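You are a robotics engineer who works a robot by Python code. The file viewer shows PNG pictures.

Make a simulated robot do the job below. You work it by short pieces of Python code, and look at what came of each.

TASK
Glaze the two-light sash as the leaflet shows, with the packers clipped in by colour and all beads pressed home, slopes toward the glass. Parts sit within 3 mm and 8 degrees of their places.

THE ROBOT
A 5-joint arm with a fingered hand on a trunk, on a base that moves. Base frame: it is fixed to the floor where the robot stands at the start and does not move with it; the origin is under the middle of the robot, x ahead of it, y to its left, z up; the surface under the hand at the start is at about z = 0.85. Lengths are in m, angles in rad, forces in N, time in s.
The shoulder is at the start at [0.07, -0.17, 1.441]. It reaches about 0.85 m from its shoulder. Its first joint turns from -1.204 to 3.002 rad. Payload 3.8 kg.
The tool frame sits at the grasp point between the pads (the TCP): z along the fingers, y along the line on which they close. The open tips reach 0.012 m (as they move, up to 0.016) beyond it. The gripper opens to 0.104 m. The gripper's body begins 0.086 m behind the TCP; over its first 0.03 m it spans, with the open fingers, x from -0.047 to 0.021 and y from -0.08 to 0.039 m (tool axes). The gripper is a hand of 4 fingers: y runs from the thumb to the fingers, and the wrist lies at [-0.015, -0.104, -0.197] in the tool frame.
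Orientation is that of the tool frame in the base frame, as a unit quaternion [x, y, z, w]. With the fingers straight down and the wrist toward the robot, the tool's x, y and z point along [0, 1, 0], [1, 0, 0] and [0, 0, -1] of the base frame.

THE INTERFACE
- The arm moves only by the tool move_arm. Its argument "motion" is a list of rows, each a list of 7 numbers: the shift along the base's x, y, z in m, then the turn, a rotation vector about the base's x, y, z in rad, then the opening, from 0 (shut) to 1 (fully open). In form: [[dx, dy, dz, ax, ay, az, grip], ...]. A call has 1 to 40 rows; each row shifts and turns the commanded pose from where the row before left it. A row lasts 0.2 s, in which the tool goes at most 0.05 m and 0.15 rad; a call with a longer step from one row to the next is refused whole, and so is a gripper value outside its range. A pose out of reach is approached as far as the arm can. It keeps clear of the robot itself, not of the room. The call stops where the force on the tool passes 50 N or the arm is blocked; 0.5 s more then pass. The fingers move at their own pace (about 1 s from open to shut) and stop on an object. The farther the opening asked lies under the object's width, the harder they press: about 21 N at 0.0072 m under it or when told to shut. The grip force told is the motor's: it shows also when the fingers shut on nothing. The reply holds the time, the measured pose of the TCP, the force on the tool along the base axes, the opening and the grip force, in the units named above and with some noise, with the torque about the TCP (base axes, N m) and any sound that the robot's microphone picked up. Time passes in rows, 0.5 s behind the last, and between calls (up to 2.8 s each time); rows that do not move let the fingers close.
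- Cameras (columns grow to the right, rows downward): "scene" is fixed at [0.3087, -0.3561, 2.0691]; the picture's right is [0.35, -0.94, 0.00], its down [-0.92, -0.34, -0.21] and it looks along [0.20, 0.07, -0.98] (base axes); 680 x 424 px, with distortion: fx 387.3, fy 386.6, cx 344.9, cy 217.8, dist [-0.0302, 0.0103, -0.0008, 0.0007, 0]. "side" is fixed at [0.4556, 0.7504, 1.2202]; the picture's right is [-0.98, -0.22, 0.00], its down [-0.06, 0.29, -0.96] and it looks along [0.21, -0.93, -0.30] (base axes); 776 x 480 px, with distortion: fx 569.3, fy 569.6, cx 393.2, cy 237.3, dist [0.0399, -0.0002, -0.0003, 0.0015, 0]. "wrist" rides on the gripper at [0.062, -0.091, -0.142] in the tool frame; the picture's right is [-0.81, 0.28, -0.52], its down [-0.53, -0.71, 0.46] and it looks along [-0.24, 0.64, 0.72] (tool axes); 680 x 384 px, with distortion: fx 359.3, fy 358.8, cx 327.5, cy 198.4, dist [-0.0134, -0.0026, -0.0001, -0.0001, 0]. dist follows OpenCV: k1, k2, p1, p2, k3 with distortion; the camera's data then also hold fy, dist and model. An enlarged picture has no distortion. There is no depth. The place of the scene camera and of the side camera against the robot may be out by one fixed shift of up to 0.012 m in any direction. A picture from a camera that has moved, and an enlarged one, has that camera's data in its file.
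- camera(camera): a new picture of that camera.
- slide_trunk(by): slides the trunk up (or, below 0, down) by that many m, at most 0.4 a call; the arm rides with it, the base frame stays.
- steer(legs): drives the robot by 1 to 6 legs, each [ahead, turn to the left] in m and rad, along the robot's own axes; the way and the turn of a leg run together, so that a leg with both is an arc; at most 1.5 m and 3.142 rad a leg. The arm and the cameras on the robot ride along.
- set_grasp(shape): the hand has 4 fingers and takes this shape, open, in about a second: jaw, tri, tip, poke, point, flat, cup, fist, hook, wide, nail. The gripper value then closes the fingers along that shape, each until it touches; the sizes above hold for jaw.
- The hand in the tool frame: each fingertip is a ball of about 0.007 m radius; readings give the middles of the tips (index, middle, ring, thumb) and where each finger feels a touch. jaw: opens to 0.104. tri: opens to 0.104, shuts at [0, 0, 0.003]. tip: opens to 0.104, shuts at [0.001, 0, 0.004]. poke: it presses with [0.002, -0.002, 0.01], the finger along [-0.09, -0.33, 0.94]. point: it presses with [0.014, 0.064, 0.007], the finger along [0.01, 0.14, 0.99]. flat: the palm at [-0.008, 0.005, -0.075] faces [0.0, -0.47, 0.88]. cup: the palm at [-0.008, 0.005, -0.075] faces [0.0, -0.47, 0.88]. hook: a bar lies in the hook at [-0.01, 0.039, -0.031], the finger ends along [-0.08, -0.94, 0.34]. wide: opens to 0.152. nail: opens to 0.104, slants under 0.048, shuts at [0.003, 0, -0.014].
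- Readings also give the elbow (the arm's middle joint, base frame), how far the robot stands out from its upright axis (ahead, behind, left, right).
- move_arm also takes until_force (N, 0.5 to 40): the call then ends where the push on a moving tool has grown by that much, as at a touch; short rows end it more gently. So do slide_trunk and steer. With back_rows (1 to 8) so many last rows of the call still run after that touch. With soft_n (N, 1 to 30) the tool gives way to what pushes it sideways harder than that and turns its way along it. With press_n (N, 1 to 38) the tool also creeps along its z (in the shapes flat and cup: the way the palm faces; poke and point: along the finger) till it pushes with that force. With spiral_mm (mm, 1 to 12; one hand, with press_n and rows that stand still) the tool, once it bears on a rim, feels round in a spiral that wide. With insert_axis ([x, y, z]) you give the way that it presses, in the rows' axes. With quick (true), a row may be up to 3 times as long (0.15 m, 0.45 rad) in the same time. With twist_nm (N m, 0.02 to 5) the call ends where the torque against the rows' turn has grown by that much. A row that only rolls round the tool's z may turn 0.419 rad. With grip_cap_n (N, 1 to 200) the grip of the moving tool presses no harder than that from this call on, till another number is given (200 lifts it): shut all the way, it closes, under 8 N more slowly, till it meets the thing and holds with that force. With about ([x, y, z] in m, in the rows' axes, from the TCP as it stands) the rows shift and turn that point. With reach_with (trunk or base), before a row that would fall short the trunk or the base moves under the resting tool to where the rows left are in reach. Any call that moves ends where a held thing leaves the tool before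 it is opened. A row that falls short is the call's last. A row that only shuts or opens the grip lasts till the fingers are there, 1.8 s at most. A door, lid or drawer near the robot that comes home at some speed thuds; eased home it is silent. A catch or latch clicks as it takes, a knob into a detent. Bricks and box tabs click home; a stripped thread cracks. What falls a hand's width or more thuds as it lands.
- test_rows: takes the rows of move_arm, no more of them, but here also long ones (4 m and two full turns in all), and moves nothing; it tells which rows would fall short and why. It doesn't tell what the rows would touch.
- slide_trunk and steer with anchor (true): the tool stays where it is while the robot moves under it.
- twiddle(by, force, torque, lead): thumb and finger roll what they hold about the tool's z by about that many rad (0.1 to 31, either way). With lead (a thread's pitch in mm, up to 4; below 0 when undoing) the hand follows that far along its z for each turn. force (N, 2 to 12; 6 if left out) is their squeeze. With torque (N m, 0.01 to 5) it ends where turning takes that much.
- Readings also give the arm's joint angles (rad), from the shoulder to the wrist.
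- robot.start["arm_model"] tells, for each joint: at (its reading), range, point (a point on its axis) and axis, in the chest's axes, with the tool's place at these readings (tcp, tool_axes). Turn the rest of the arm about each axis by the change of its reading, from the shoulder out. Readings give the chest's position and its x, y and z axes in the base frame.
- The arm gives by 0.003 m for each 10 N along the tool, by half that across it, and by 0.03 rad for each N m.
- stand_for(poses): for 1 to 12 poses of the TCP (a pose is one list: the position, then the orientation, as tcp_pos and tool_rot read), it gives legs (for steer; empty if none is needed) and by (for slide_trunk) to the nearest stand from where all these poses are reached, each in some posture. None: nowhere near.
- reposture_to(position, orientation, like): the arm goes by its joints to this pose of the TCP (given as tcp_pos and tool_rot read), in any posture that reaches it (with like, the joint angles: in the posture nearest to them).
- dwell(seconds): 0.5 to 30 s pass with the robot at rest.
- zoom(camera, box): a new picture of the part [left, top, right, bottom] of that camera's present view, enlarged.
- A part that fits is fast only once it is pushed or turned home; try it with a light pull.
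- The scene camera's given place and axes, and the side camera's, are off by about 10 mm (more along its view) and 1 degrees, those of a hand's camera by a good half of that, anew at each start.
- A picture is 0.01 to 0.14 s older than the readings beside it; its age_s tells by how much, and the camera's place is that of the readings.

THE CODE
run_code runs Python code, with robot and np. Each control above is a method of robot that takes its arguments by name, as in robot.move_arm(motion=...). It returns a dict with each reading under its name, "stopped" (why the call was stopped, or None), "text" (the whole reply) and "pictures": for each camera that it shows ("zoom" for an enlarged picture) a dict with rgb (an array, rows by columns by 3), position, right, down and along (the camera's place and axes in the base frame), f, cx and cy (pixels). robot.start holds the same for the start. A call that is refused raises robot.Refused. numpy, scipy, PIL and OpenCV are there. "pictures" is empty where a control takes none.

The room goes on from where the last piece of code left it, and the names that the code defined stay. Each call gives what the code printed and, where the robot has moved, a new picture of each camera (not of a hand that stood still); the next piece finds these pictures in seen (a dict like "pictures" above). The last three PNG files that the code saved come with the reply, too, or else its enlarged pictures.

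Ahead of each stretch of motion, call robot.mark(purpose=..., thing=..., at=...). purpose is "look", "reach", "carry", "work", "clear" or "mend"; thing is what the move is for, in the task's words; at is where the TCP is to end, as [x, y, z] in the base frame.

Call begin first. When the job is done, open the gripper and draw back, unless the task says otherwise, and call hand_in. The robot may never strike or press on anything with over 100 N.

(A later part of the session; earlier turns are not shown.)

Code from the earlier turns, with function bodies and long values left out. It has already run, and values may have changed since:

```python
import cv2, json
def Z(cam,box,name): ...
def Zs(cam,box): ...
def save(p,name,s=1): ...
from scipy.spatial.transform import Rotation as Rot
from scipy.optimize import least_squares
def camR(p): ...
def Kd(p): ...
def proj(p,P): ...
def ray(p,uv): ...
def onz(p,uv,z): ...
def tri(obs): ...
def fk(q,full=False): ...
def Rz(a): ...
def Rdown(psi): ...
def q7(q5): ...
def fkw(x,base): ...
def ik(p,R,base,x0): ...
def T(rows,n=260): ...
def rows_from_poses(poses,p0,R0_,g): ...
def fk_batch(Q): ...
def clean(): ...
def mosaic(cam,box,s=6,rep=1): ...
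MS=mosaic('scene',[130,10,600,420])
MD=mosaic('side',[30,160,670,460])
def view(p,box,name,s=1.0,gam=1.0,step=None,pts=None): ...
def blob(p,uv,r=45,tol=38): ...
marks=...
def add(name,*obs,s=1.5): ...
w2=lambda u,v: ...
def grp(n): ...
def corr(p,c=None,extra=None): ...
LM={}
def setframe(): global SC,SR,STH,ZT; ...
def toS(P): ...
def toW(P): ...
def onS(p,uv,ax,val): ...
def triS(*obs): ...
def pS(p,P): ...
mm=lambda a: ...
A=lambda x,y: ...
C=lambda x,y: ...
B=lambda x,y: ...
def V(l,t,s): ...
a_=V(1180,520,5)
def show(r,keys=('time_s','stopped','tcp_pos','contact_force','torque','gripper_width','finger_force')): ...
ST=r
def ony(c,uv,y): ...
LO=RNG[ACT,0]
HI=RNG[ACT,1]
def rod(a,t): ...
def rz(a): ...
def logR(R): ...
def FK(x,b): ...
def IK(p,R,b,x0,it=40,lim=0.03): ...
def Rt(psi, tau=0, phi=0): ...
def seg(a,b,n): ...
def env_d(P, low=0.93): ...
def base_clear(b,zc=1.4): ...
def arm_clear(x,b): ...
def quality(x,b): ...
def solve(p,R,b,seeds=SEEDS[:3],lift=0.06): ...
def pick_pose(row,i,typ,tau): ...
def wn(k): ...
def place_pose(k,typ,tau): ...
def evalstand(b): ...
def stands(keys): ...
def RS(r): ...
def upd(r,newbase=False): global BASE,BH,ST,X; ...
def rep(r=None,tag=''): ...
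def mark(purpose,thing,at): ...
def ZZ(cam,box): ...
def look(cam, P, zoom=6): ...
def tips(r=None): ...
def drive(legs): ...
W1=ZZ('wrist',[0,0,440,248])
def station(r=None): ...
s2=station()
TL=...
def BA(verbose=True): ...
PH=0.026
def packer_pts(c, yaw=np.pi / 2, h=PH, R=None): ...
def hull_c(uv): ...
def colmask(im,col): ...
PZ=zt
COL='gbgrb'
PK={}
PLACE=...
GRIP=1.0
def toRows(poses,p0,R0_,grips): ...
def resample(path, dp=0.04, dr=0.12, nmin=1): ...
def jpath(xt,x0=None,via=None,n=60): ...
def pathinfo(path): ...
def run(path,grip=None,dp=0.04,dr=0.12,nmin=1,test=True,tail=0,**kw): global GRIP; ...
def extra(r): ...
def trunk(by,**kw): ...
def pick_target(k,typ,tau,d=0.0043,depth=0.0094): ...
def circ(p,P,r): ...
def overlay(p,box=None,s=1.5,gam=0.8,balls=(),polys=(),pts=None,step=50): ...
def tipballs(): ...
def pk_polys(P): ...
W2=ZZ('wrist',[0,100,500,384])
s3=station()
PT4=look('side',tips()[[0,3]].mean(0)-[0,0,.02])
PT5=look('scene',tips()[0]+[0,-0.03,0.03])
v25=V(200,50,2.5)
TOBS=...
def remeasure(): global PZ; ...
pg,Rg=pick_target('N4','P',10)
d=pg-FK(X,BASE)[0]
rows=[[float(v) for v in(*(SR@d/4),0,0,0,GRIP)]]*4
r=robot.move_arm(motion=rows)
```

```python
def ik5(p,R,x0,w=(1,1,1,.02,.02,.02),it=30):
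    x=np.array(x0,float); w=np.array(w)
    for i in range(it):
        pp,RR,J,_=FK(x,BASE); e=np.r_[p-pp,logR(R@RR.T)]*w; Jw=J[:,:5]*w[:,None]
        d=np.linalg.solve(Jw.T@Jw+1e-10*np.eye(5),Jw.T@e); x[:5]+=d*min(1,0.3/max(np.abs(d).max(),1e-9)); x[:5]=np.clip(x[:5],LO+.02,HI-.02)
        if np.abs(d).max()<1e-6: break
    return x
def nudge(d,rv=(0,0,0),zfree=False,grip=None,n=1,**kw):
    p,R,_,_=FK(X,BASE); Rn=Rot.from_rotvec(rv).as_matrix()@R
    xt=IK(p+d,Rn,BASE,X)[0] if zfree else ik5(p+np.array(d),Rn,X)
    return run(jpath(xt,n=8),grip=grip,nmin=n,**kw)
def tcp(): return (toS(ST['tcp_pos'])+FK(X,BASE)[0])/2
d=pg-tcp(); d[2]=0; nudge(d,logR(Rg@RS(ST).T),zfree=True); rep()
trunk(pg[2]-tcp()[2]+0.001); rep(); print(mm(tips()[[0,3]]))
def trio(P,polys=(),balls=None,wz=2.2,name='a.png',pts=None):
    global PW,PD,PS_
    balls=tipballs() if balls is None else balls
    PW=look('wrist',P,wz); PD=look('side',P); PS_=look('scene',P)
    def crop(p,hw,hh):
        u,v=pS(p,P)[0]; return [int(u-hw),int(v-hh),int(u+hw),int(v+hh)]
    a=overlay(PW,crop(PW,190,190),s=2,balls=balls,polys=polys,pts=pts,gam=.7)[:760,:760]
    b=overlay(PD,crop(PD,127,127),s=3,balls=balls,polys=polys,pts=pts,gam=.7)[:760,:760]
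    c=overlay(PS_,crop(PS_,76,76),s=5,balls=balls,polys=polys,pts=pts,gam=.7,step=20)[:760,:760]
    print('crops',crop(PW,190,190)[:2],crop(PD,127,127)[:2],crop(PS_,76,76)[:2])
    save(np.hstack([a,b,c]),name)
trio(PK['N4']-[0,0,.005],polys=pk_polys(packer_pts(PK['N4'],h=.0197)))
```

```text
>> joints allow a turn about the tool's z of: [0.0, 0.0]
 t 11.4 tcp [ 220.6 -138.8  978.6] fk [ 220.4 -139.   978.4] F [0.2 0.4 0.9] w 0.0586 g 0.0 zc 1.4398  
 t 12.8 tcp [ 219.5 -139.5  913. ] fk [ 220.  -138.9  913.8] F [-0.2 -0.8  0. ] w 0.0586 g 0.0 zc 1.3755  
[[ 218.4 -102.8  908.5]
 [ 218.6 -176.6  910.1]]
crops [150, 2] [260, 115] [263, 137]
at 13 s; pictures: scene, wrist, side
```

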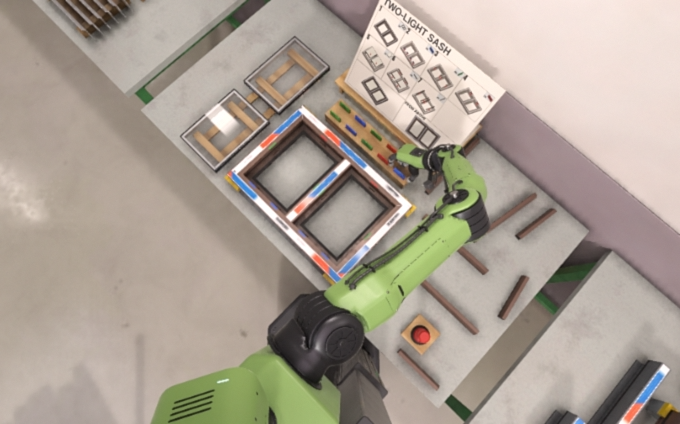

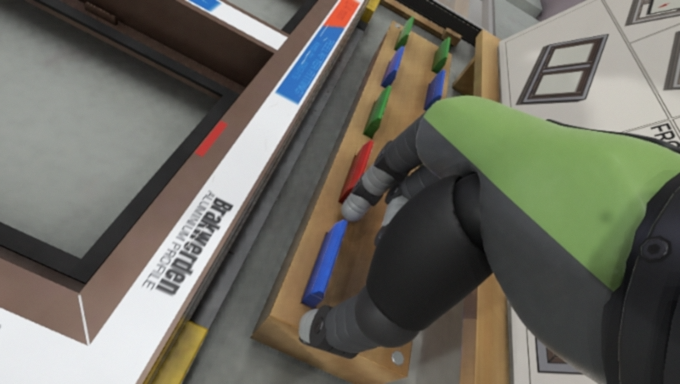

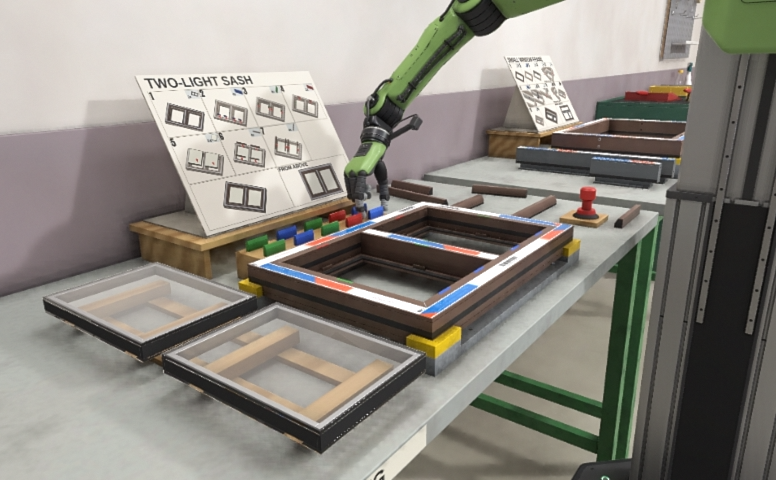

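View /workdir/runs/start0/a.png

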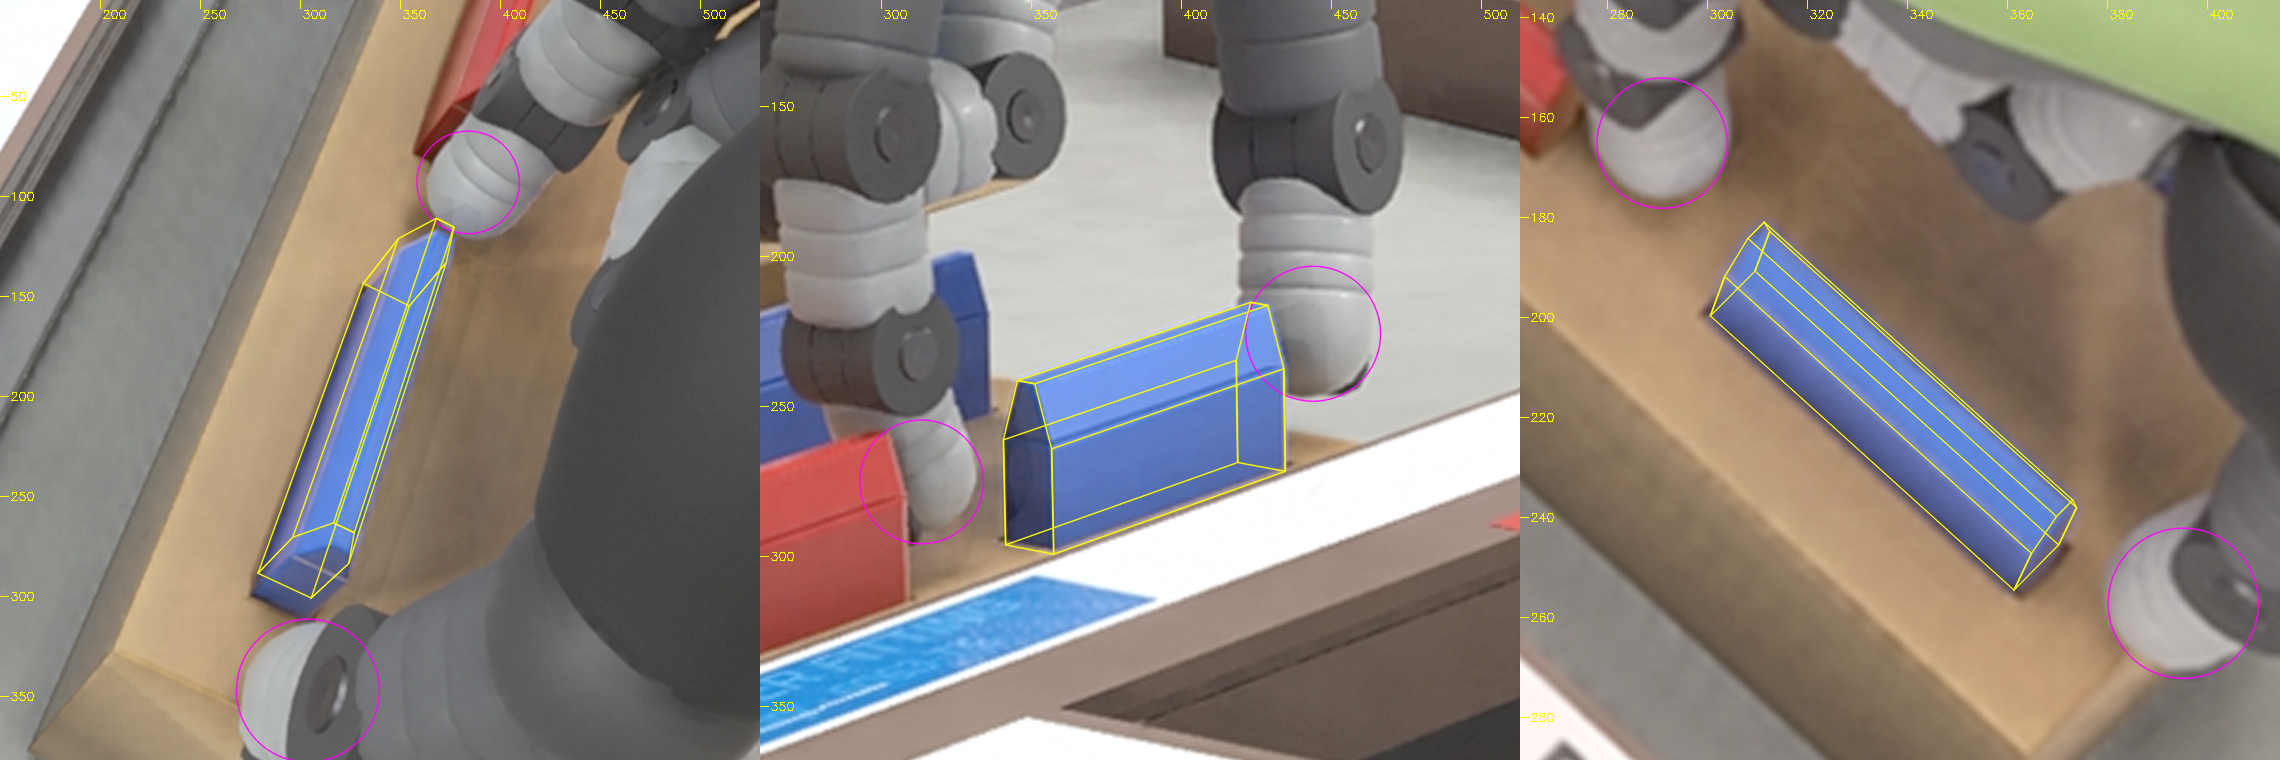

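```python
def trio(P,polys=(),balls=None,wz=2.2,name='a.png',pts=None,k=1.0):
    global PW,PD,PS_,CR
    balls=tipballs() if balls is None else balls
    PW=look('wrist',P,wz); PD=look('side',P); PS_=look('scene',P); CR=[]; ims=[]
    for p,s,stp in((PW,1.5,50),(PD,2.5/k,50),(PS_,4/k,20)):
        u,v=pS(p,P)[0]; h=int(np.ceil(300/s)); bx=[int(u-h),int(v-h),int(u+h),int(v+h)]
        CR.append(V(bx[0],bx[1],s)); ims.append(overlay(p,bx,s=s,balls=balls,polys=polys,pts=pts,gam=.7,step=stp)[:600,:600])
    save(np.hstack(ims),name)
def grip(g,n=1,**kw):
    global GRIP
    r=robot.move_arm(motion=[[0.]*6+[float(g)]]*n,**kw); GRIP=g; upd(r); extra(r); return r
trunk(-0.0027); rep()
grip(0.30); rep(); print(ST['fingertips'])
trio(PK['N4']-[0,0,.005],polys=pk_polys(packer_pts(PK['N4'],h=.0197)))
```

```text
t 13.6 tcp [ 219.7 -138.8  910.3] fk [ 219.5 -138.7  910.4] F [ 0.3 -0.3 -0.2] w 0.0586 g 0.1 zc 1.3723  
   >> mean force: [-0.01, -0.1, 0.02]
   >> touch: [[0.0007, 0.0213, 0.0038], -, -, [-0.0012, -0.0229, 0.0037]]
   >> joints allow a turn about the tool's z of: [0.0, 0.0]
 t 14.9 tcp [ 219.9 -138.9  910.2] fk [ 219.6 -138.7  910.3] F [ 1.  -0.  -0.6] w 0.0364 g 18.0 zc 1.3723  {'touch': [[0.0007, 0.0213, 0.0038], None, None, [-0.0012, -0.0229, 0.0037]]}
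[[0.0019, 0.0252, 0.0044], [-0.0088, -0.0028, -0.054], [-0.025, -0.0071, -0.0623], [-0.0001, -0.0271, 0.0033]]
Traceback (most recent call last):
  File "code38", line 15, in <module>
    trio(PK['N4']-[0,0,.005],polys=pk_polys(packer_pts(PK['N4'],h=.0197)))
    ~~~~^^^^^^^^^^^^^^^^^^^^^^^^^^^^^^^^^^^^^^^^^^^^^^^^^^^^^^^^^^^^^^^^^^
  File "code38", line 9, in trio
    save(np.hstack(ims),name)
         ~~~~~~~~~^^^^^
ValueError: all the input array dimensions except for the concatenation axis must match exactly, but along dimension 0, the array at index 0 has size 598 and the array at index 1 has size 600
at 15 s; pictures: scene, wrist, side, 161_zoom.png, 162_zoom.png, 163_zoom.png
```

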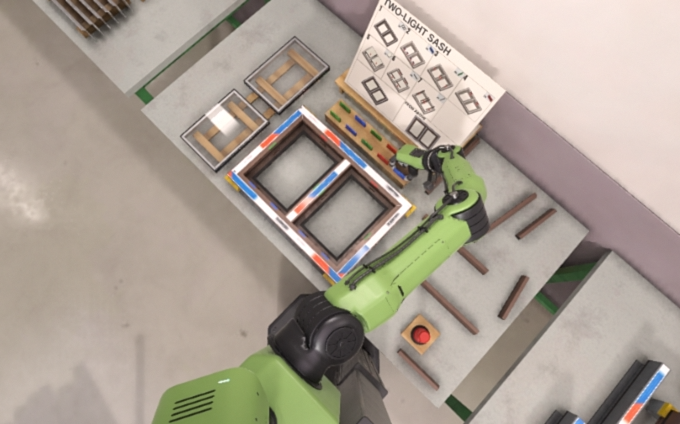

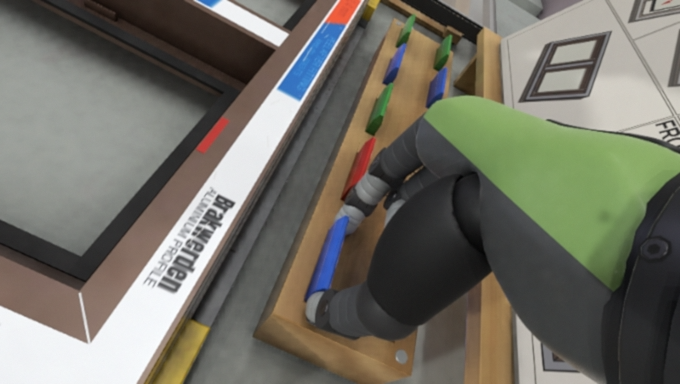

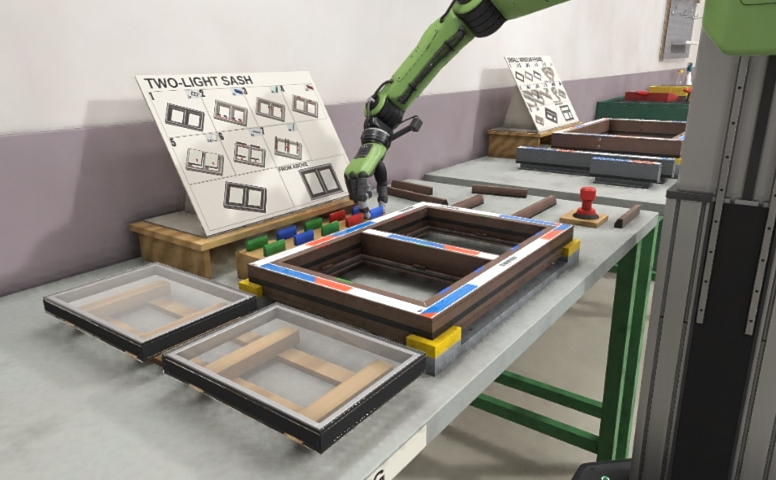

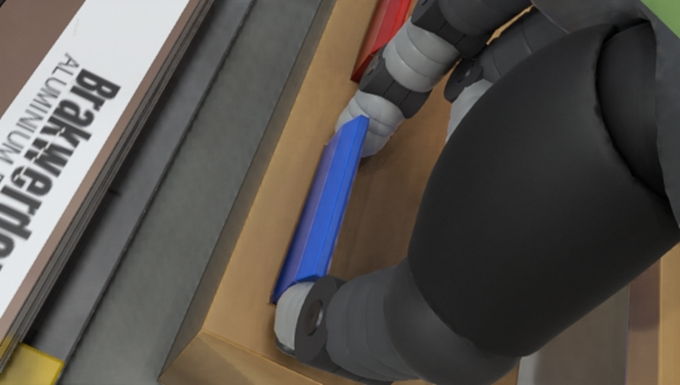

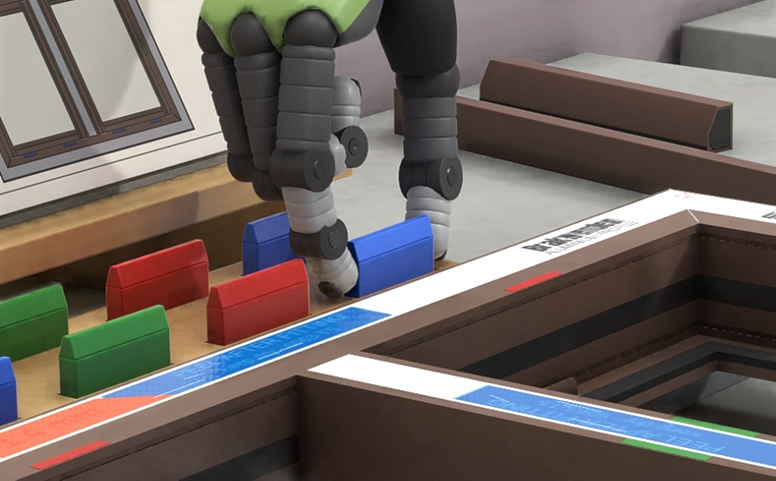

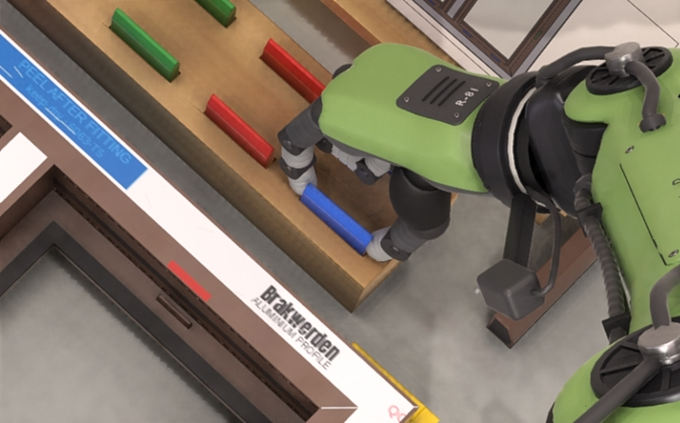

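```python
def trio(P,polys=(),balls=None,wz=2.2,name='a.png',pts=None,k=1.0,new=True):
    global PW,PD,PS_,CR
    balls=tipballs() if balls is None else balls
    if new: PW=look('wrist',P,wz); PD=look('side',P); PS_=look('scene',P)
    CR=[]; ims=[]
    for p,s,stp in((PW,1.5,50),(PD,2.5/k,50),(PS_,4/k,20)):
        u,v=pS(p,P)[0]; h=int(np.ceil(300/s))+1; bx=[int(u)-h,int(v)-h,int(u)+h,int(v)+h]
        CR.append(V(bx[0],bx[1],s)); ims.append(overlay(p,bx,s=s,balls=balls,polys=polys,pts=pts,gam=.7,step=stp)[:600,:600])
    save(np.hstack(ims),name)
def rel(c,Rp):  # pose in the tool frame
    R=RS(ST); return R.T@(c-tcp()),R.T@Rp
HELD=rel(PK['N4'],rz(np.pi/2))
def tool_for(c,Rp):
    R=Rp@HELD[1].T; return c-R@HELD[0],R
FLOOR=0.8782
def seat(k,psi): return np.r_[PLACE[k],FLOOR+PH],rz(np.radians(psi))
pp,Rp=tool_for(*seat('b4',90)); xp,e=IK(pp,Rp,BASE,X); print(xp,e,mm(pp))
x0=X.copy(); x0[5]=xp[5]+0.055; print(x0[5]-X[5],pathinfo(jpath(xp,x0)))
mark('carry','blue packer',pp)
trunk(x0[5]-X[5]); rep(); print(ST['fingertips'],ST.get('touch'))
def held(): R=RS(ST); return tcp()+R@HELD[0],R@HELD[1]
c,Rk=held(); trio(c-[0,0,.012],polys=pk_polys(packer_pts(c,R=Rk)))
```

```text
[-1.0241  0.9247  2.1647 -0.4185  1.0245  1.393 ] 2.8139169565788163e-08 [-119.9 -156.2  897.1]
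0.07570474513284631 {'zmin': np.float64(0.91), 'zmax': np.float64(0.986), 'end': array([-119.9, -156.2,  952.1]), 'clear': np.float64(0.093)}
   >> touch: [[-0.0012, 0.0207, 0.0038], -, -, [0.0005, -0.0236, 0.0021]]
 t 16.3 tcp [ 220.6 -140.4  985.8] fk [ 220.5 -140.1  986. ] F [ 0.  -0.1 -0.1] w 0.0362 g 15.1 zc 1.4481  {'touch': [[-0.0012, 0.0207, 0.0038], None, None, [0.0005, -0.0236, 0.0021]]}
[[-0.0009, 0.0249, 0.0041], [-0.0088, -0.0021, -0.0596], [-0.0245, -0.0043, -0.0662], [0.0004, -0.0284, 0.0026]] [[-0.0012, 0.0207, 0.0038], None, None, [0.0005, -0.0236, 0.0021]]
at 16 s; pictures: scene, wrist, side, a.png
```

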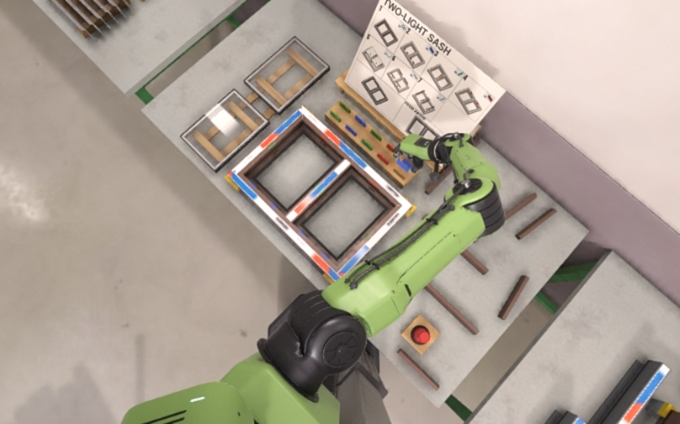

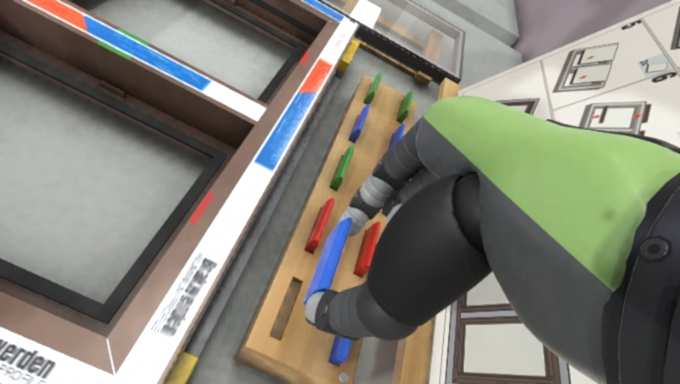

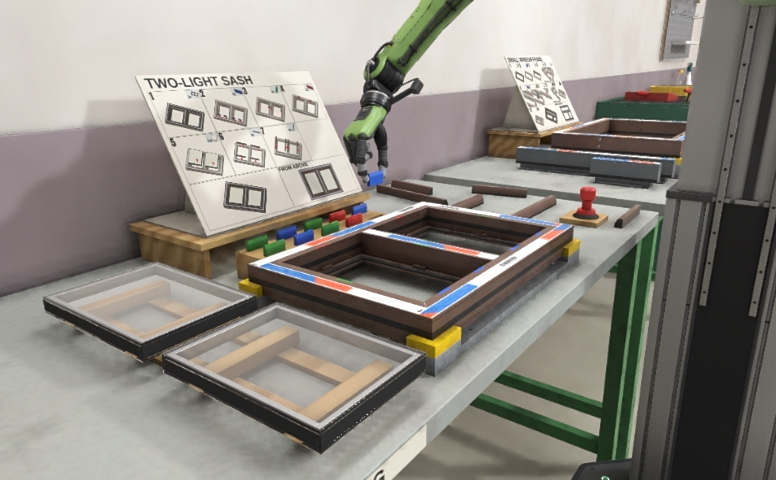

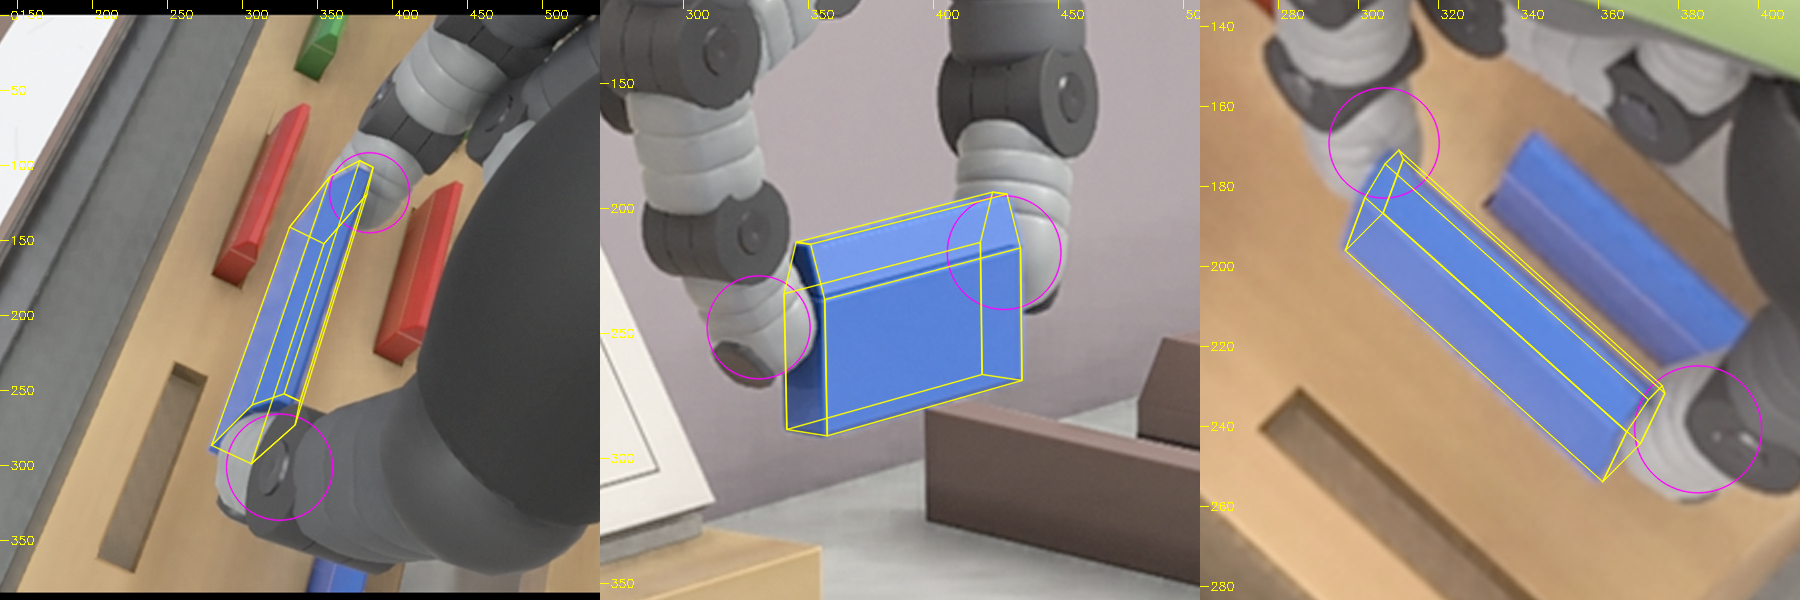

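```python
def cpath(xt,x0=None,arch=0.0,n=50,via=None,verbose=False):
    x0=X if x0 is None else x0; xt=np.r_[xt[:5],x0[5]]
    pa,Ra=FK(x0,BASE)[:2]; pb,Rb=FK(xt,BASE)[:2]; out=[x0.copy()]
    for t in np.linspace(0,1,n)[1:]:
        xj=x0+(xt-x0)*t; p=pa+(pb-pa)*t; p[2]+=arch*4*t*(1-t)
        if via is not None: p=p+np.array(via)*4*t*(1-t)
        x=xj.copy()
        for i in range(25):   # nearest to the joint-interpolated posture that has this position
            pp,RR,J,_=FK(x,BASE); Jp=J[:3,:5]; Ji=Jp.T@np.linalg.inv(Jp@Jp.T+1e-8*np.eye(3))
            d=Ji@(p-pp)+0.5*(np.eye(5)-Ji@Jp)@(xj-x)[:5]; x[:5]=np.clip(x[:5]+d*min(1,.2/max(np.abs(d).max(),1e-9)),LO+.02,HI-.02)
            if np.abs(d).max()<1e-5: break
        out.append(x)
    return np.array(out)
def pathinfo(path):
    F=[FK(x,BASE) for x in path]; P=np.array([f[0] for f in F]); tl=np.degrees(np.arccos([-f[1][2,2] for f in F]))
    return dict(zmin=float(P[:,2].min().round(3)),zmax=float(P[:,2].max().round(3)),end=mm(P[-1]).tolist(),clear=float(round(min(arm_clear(x,BASE) for x in path[::3]),3)),tilt=float(tl.max().round(1)),jump=float(np.abs(np.diff(path,axis=0)).max().round(3)))
path=cpath(xp,arch=0.01); print(pathinfo(path))
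run(path); rep(); print(ST['fingertips'],ST.get('touch'))
def rib(k):
    n=wn(k); t=np.array([-n[1],n[0]]); c=np.array(PLACE[k])
    return np.array([[*(c+a*t*0.012+b*n*0.0014),FLOOR+0.007] for a,b in((1,1),(1,-1),(-1,-1),(-1,1))])
c,Rk=held(); trio(c-[0,0,.025],polys=pk_polys(packer_pts(c,R=Rk))+[rib('b4')],pts=toS([LM['b4']]),wz=1.8,k=1.3)
```

```text
{'zmin': 0.952, 'zmax': 0.986, 'end': [-119.9, -156.3, 952.2], 'clear': 0.092, 'tilt': 24.5, 'jump': 1.102}
   >> touch: [[0.0, 0.0208, 0.0046], -, -, [0.0, -0.0237, 0.0028]]
   >> joints allow a turn about the tool's z of: [0.0, 0.0]
 t 20.4 tcp [-121.4 -156.   951.9] fk [-120.1 -156.2  952.2] F [0.2 0.1 0.6] w 0.0363 g 16.1 zc 1.4481  {'touch': [[0.0, 0.0208, 0.0046], None, None, [0.0, -0.0237, 0.0028]]}
[[-0.0008, 0.0248, 0.0044], [-0.0088, -0.0021, -0.0596], [-0.0245, -0.0043, -0.0662], [0.0004, -0.0284, 0.0026]] [[0.0, 0.0208, 0.0046], None, None, [0.0, -0.0237, 0.0028]]
at 20 s; pictures: scene, wrist, side, a.png
```

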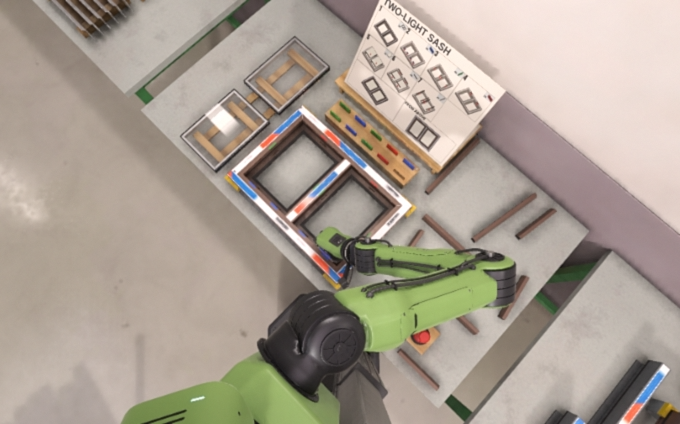

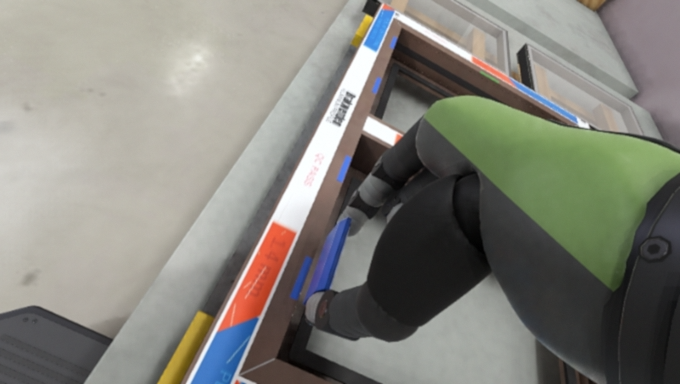

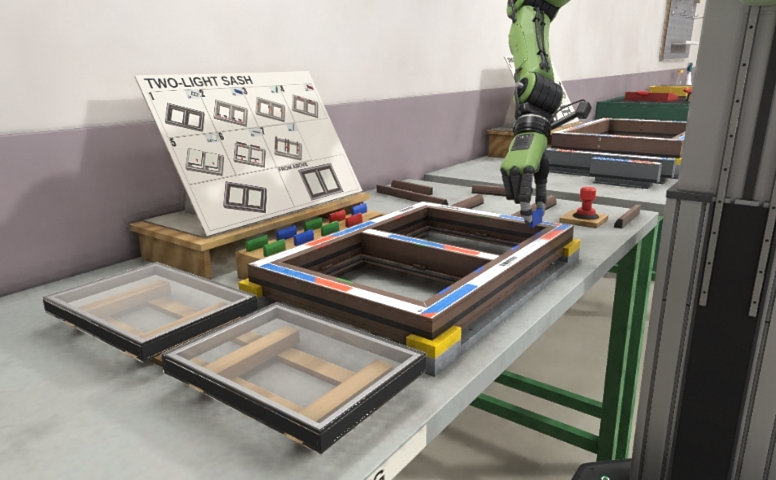

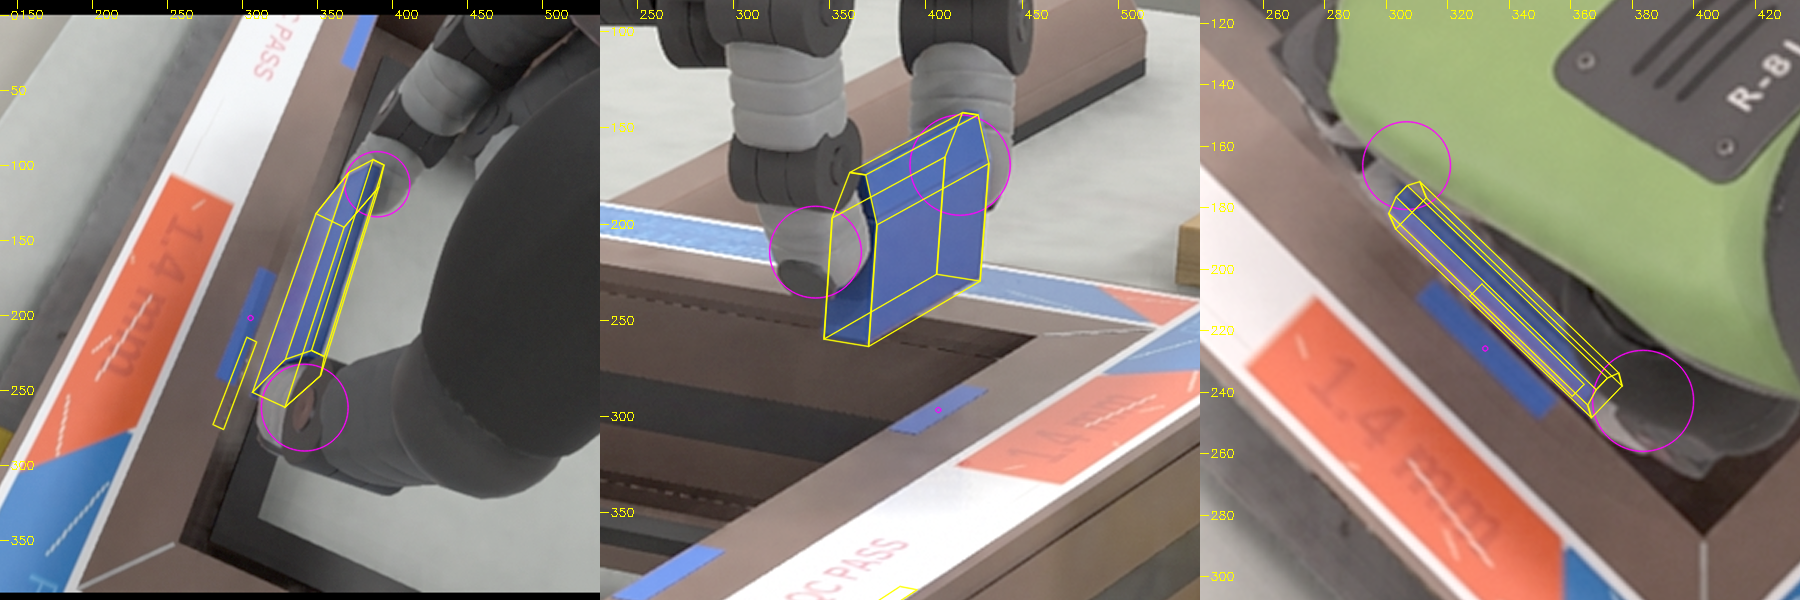

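```python
from scipy.ndimage import map_coordinates
def colscore(im,col):
    a=cv2.GaussianBlur(im.astype(np.float32),(0,0),0.7)+8;r,g,b=a[...,0],a[...,1],a[...,2]
    if col=='b': return np.log(b/r)-0.0
    if col=='g': return np.log(g/np.maximum(r,b))
    return np.log(r/np.maximum(g,b))
def finger_occ(p):
    t=tips(); z=RS(ST)[:,2]; y=RS(ST)[:,1]
    return [circ(p,t[0],.0085),circ(p,t[3],.0095),circ(p,t[0]-.012*z+.006*y,.0095),circ(p,t[3]-.013*z-.008*y,.0115)]
def silfit(model,c,R,pics,scorefn,occ=finger_occ,prior=(.004,.004,.004,.06,.06,.06),rng_mm=2.5,mincon=0.2,verbose=True,wts=None):
    x=np.zeros(6); sc=[scorefn(p['rgb']) for p in pics]; oc=[occ(p) if occ else [] for p in pics]
    pose=lambda x:(c+x[:3],Rot.from_rotvec(x[3:]).as_matrix()@R)
    for it in range(3):
        E=[]; P=model(*pose(x))
        for j,p in enumerate(pics):
            uv=pS(p,P); h=cv2.convexHull(uv.astype(np.float32),returnPoints=False)[:,0]; cen=uv.mean(0)
            ppm=circ(p,P.mean(0),.001)[1]; rr=(rng_mm if it==0 else 1.2)*ppm; ss=np.arange(-rr-3,rr+3,0.25)
            for a,b in zip(h,np.roll(h,-1)):
                d=uv[b]-uv[a]; L=np.linalg.norm(d); n=np.array([d[1],-d[0]])/L; n*=np.sign(n@(uv[a]-cen))
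                m=min(int(L/(0.8*ppm)),14)
                for t in (np.arange(m)+.5)/max(m,1):
                    q=uv[a]+t*d
                    if any(np.linalg.norm(q-o)<r_ for o,r_ in oc[j]): continue
                    Q=q+ss[:,None]*n; pr=map_coordinates(sc[j],[Q[:,1],Q[:,0]],order=1,mode='nearest')
                    g=pr[:-12]-pr[12:]; sm=(ss[:-12]+ss[12:])/2
                    after=np.array([pr[i+12:i+20].mean() for i in range(len(g))]); g=g*(after<0.5*pr[:-12].max())
                    i=np.argmax(g)
                    if g[i]<mincon or i in(0,len(g)-1): continue
                    w=np.clip(g-0.6*g[i],0,None)*(np.abs(sm-sm[i])<2); E.append((j,a,b,t,q+n*(w@sm/w.sum()),n,ppm))
        def f(x):
            P=model(*pose(x)); U=[pS(p,P) for p in pics]
            return np.r_[[((U[j][a]*(1-t)+U[j][b]*t-q)@n)/ppm/0.3*(1 if wts is None else wts[j]) for j,a,b,t,q,n,ppm in E],x/np.array(prior)]
        s=least_squares(f,x,loss='cauchy',x_scale=[.001]*3+[.02]*3); x=s.x
    if verbose:
        res=s.fun[:len(E)]*0.3; js=np.array([e[0] for e in E])
        print('fit d',mm(x[:3]),'rot deg',np.degrees(x[3:]).round(1),[(p['cam'],int((js==j).sum()),float(np.median(np.abs(res[js==j])).round(2)) if (js==j).any() else None) for j,p in enumerate(pics)])
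    return pose(x)
def pkmodel(c,R): return packer_pts(c,R=R)
def report_pk(c,R,k):
    bot=c-R[:,2]*PH; n=wn(k); t=np.array([-n[1],n[0]]); d=bot[:2]-np.array(PLACE[k])
    yaw=np.degrees(np.arcsin(R[:2,0]@n*np.sign(R[:2,0]@t))); lean=np.degrees(np.arcsin(R[:2,2]@n)); pit=np.degrees(np.arcsin(R[:2,2]@t))
    print(f'{k}: bottom off-wall {d@n*1000:.1f} along {d@t*1000:.1f} above floor {(bot[2]-FLOOR)*1000:.1f} | yaw {yaw:.1f} lean(top from wall) {lean:.1f} pitch {pit:.1f} | tips from wall',mm((tips()[[0,3],:2]-np.array(PLACE[k]))@n+0.0048))
report_pk(*held(),'b4')
c1,R1=silfit(pkmodel,*held(),[PD,PS_],lambda im:colscore(im,'b')); report_pk(c1,R1,'b4')
c2,R2=silfit(pkmodel,*held(),[PD,PS_,PW],lambda im:colscore(im,'b')); report_pk(c2,R2,'b4')
trio(c-[0,0,.025],polys=pk_polys(packer_pts(c1,R=R1)),pts=toS([LM['b4']]),new=False,k=0.9)
```

```text
b4: bottom off-wall -0.9 along 0.2 above floor 55.0 | yaw -0.6 lean(top from wall) 0.0 pitch -0.3 | tips from wall [7.8 7.3]
fit d [-2.1 -0.5  0.1] rot deg [-0.4 -6.9 -0.1] [('side', 39, 0.13), ('scene', 26, 0.14)]
b4: bottom off-wall 0.2 along -0.5 above floor 55.2 | yaw -0.4 lean(top from wall) -6.8 pitch 0.1 | tips from wall [7.8 7.3]
fit d [-1.6  1.3  0.8] rot deg [-0.8 -3.6 -0.8] [('side', 37, 0.09), ('scene', 26, 0.94), ('wrist', 33, 0.16)]
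b4: bottom off-wall -0.9 along 1.2 above floor 55.8 | yaw 0.2 lean(top from wall) -3.5 pitch 0.6 | tips from wall [7.8 7.3]
at 20 s; pictures: a.png
```

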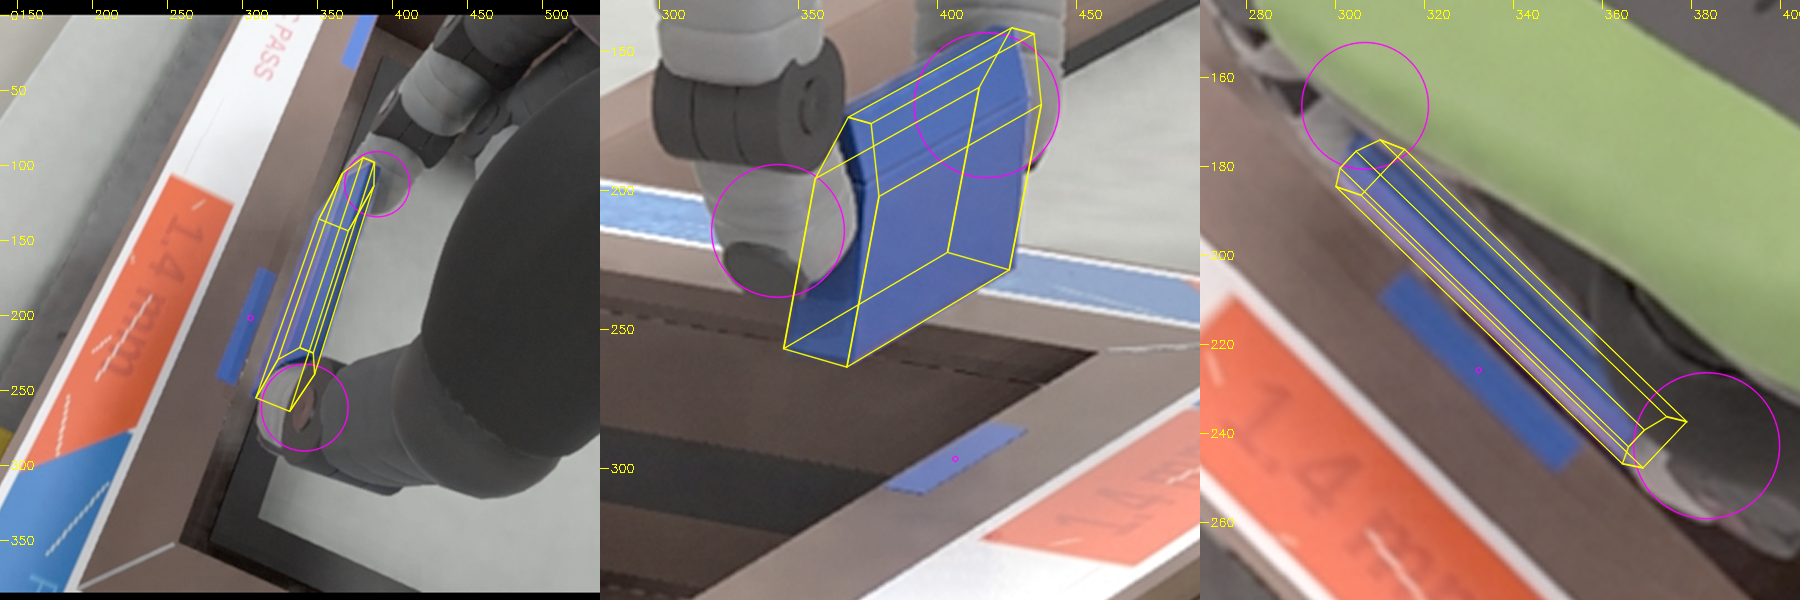

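```python
def csat(col,lo=None,hi=None):
    lo,hi={'b':(0.05,0.5),'g':(0.0,0.3),'r':(0.45,0.9)}[col] if lo is None else (lo,hi)
    return lambda im:np.clip((colscore(im,col)-lo)/(hi-lo),0,1)
PRI=(.003,.003,.003,.02,.02,.03)
for pics in([PD,PS_],[PD,PS_,PW]):
    c1,R1=silfit(pkmodel,*held(),pics,csat('b'),prior=PRI,mincon=0.4,rng_mm=2); report_pk(c1,R1,'b4')
    if len(pics)==2: cc,RR=c1,R1
trio(c-[0,0,.025],polys=pk_polys(packer_pts(cc,R=RR)),pts=toS([LM['b4']]),new=False,k=0.9)
ims=[]
for p,s in((PD,2.5),(PS_,4)):
    u,v=pS(p,c-[0,0,.015])[0];h=int(200/s); q=dict(p,rgb=np.repeat((csat('b')(p['rgb'])*255).astype(np.uint8)[...,None],3,2))
    ims.append(overlay(q,[int(u)-h,int(v)-h,int(u)+h,int(v)+h],s=s,polys=pk_polys(packer_pts(cc,R=RR)))[:400,:400])
save(np.hstack(ims),'b.png')
```

```text
fit d [-0.7 -0.9  0. ] rot deg [-0.5 -3.7 -0.4] [('side', 36, 0.08), ('scene', 26, 0.13)]
b4: bottom off-wall 0.1 along -0.9 above floor 55.1 | yaw -0.1 lean(top from wall) -3.6 pitch 0.2 | tips from wall [7.8 7.3]
fit d [-0.9  0.7  0.5] rot deg [-0.3 -2.2 -0.7] [('side', 36, 0.07), ('scene', 26, 0.68), ('wrist', 32, 0.17)]
b4: bottom off-wall -0.8 along 0.8 above floor 55.5 | yaw 0.1 lean(top from wall) -2.1 pitch 0.0 | tips from wall [7.8 7.3]
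at 20 s; pictures: a.png, b.png
```

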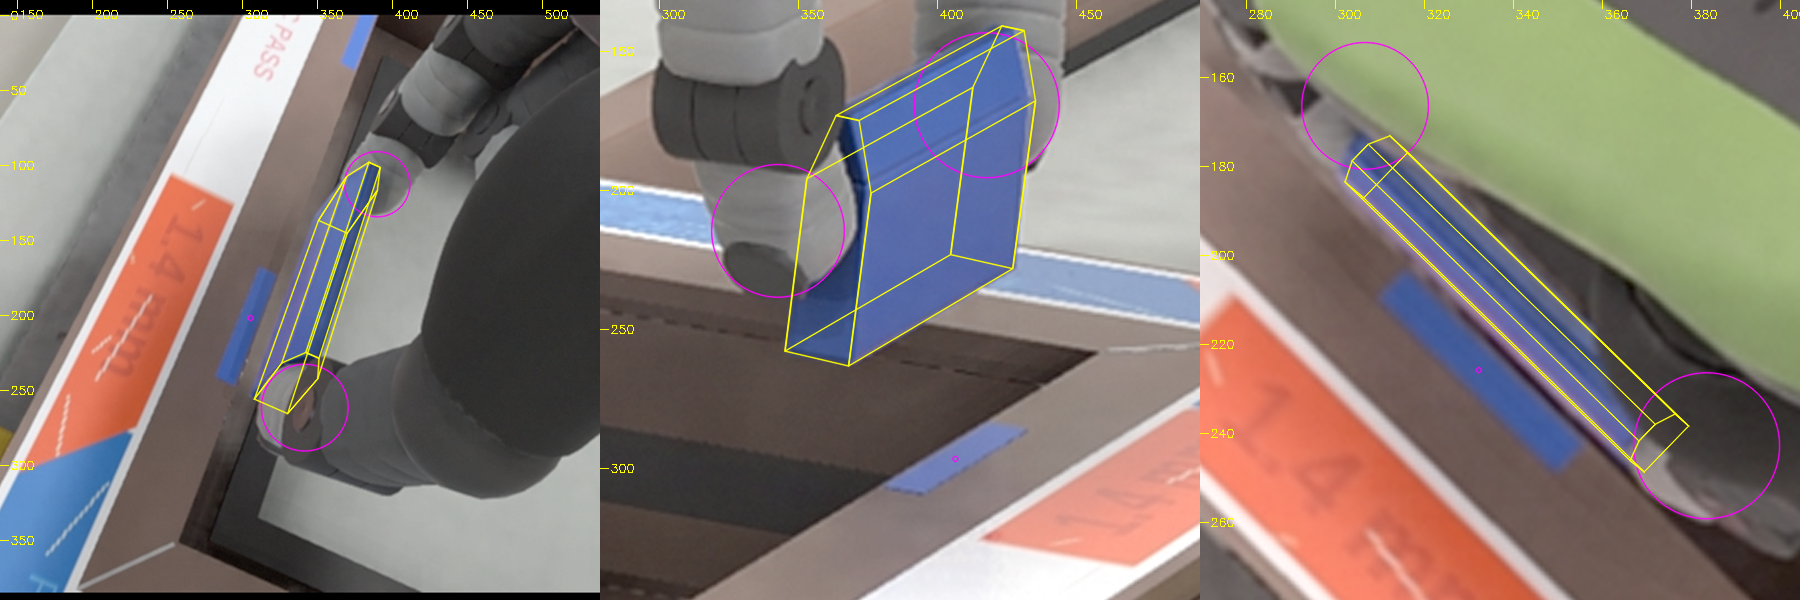

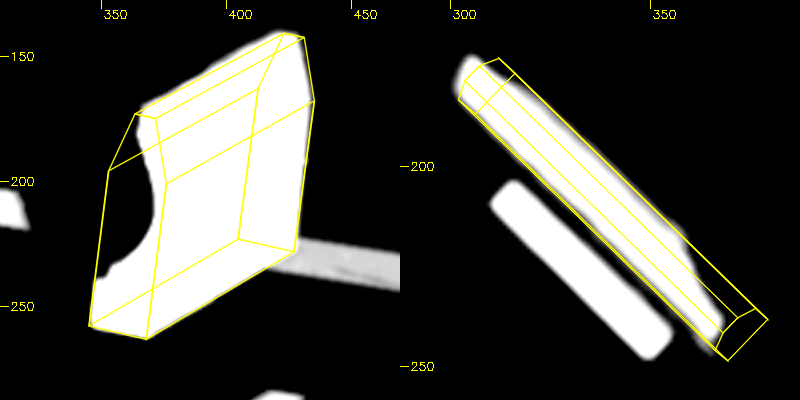

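```python
mark('work','blue packer',pp)
nudge([0.0009,-0.0002,0],zfree=True); rep(); report_pk(*held(),'b4')
c,Rk=held(); trunk(-(c[2]-PH-FLOOR-0.0095),until_force=6); rep(); report_pk(*held(),'b4'); print(ST['torque'])
c,Rk=held(); trio(c-[0,0,.01],polys=pk_polys(packer_pts(c,R=Rk))+[rib('b4')],pts=toS([LM['b4']]),wz=1.8,k=1.0)
```

```text
>> touch: [[0.0013, 0.0202, 0.0043], -, -, [0.0002, -0.0226, 0.0026]]
   >> joints allow a turn about the tool's z of: [0.0, 0.0]
 t 21.1 tcp [-119.6 -154.8  950.9] fk [-119.1 -155.8  951.2] F [ 0.1 -0.4 -0.7] w 0.0371 g 17.6 zc 1.4481  {'touch': [[0.0013, 0.0202, 0.0043], None, None, [0.0002, -0.0226, 0.0026]]}
b4: bottom off-wall 0.4 along 1.0 above floor 54.0 | yaw -0.1 lean(top from wall) 0.3 pitch -0.2 | tips from wall [8.2 8.9]
   >> touch: [[0.0001, 0.022, 0.0043], -, -, [0.0, -0.0231, 0.0035]]
 t 24.7 tcp [-119.8 -155.2  908. ] fk [-119.2 -154.9  908.1] F [0.6 1.  0. ] w 0.0365 g 15.4 zc 1.4055  {'touch': [[0.0001, 0.022, 0.0043], None, None, [0.0, -0.0231, 0.0035]]}
b4: bottom off-wall 0.3 along 1.3 above floor 11.0 | yaw 0.2 lean(top from wall) 0.1 pitch -0.3 | tips from wall [9.1 8.6]
[0.03, 0.0, -0.02]
at 25 s; pictures: scene, wrist, side, a.png
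```

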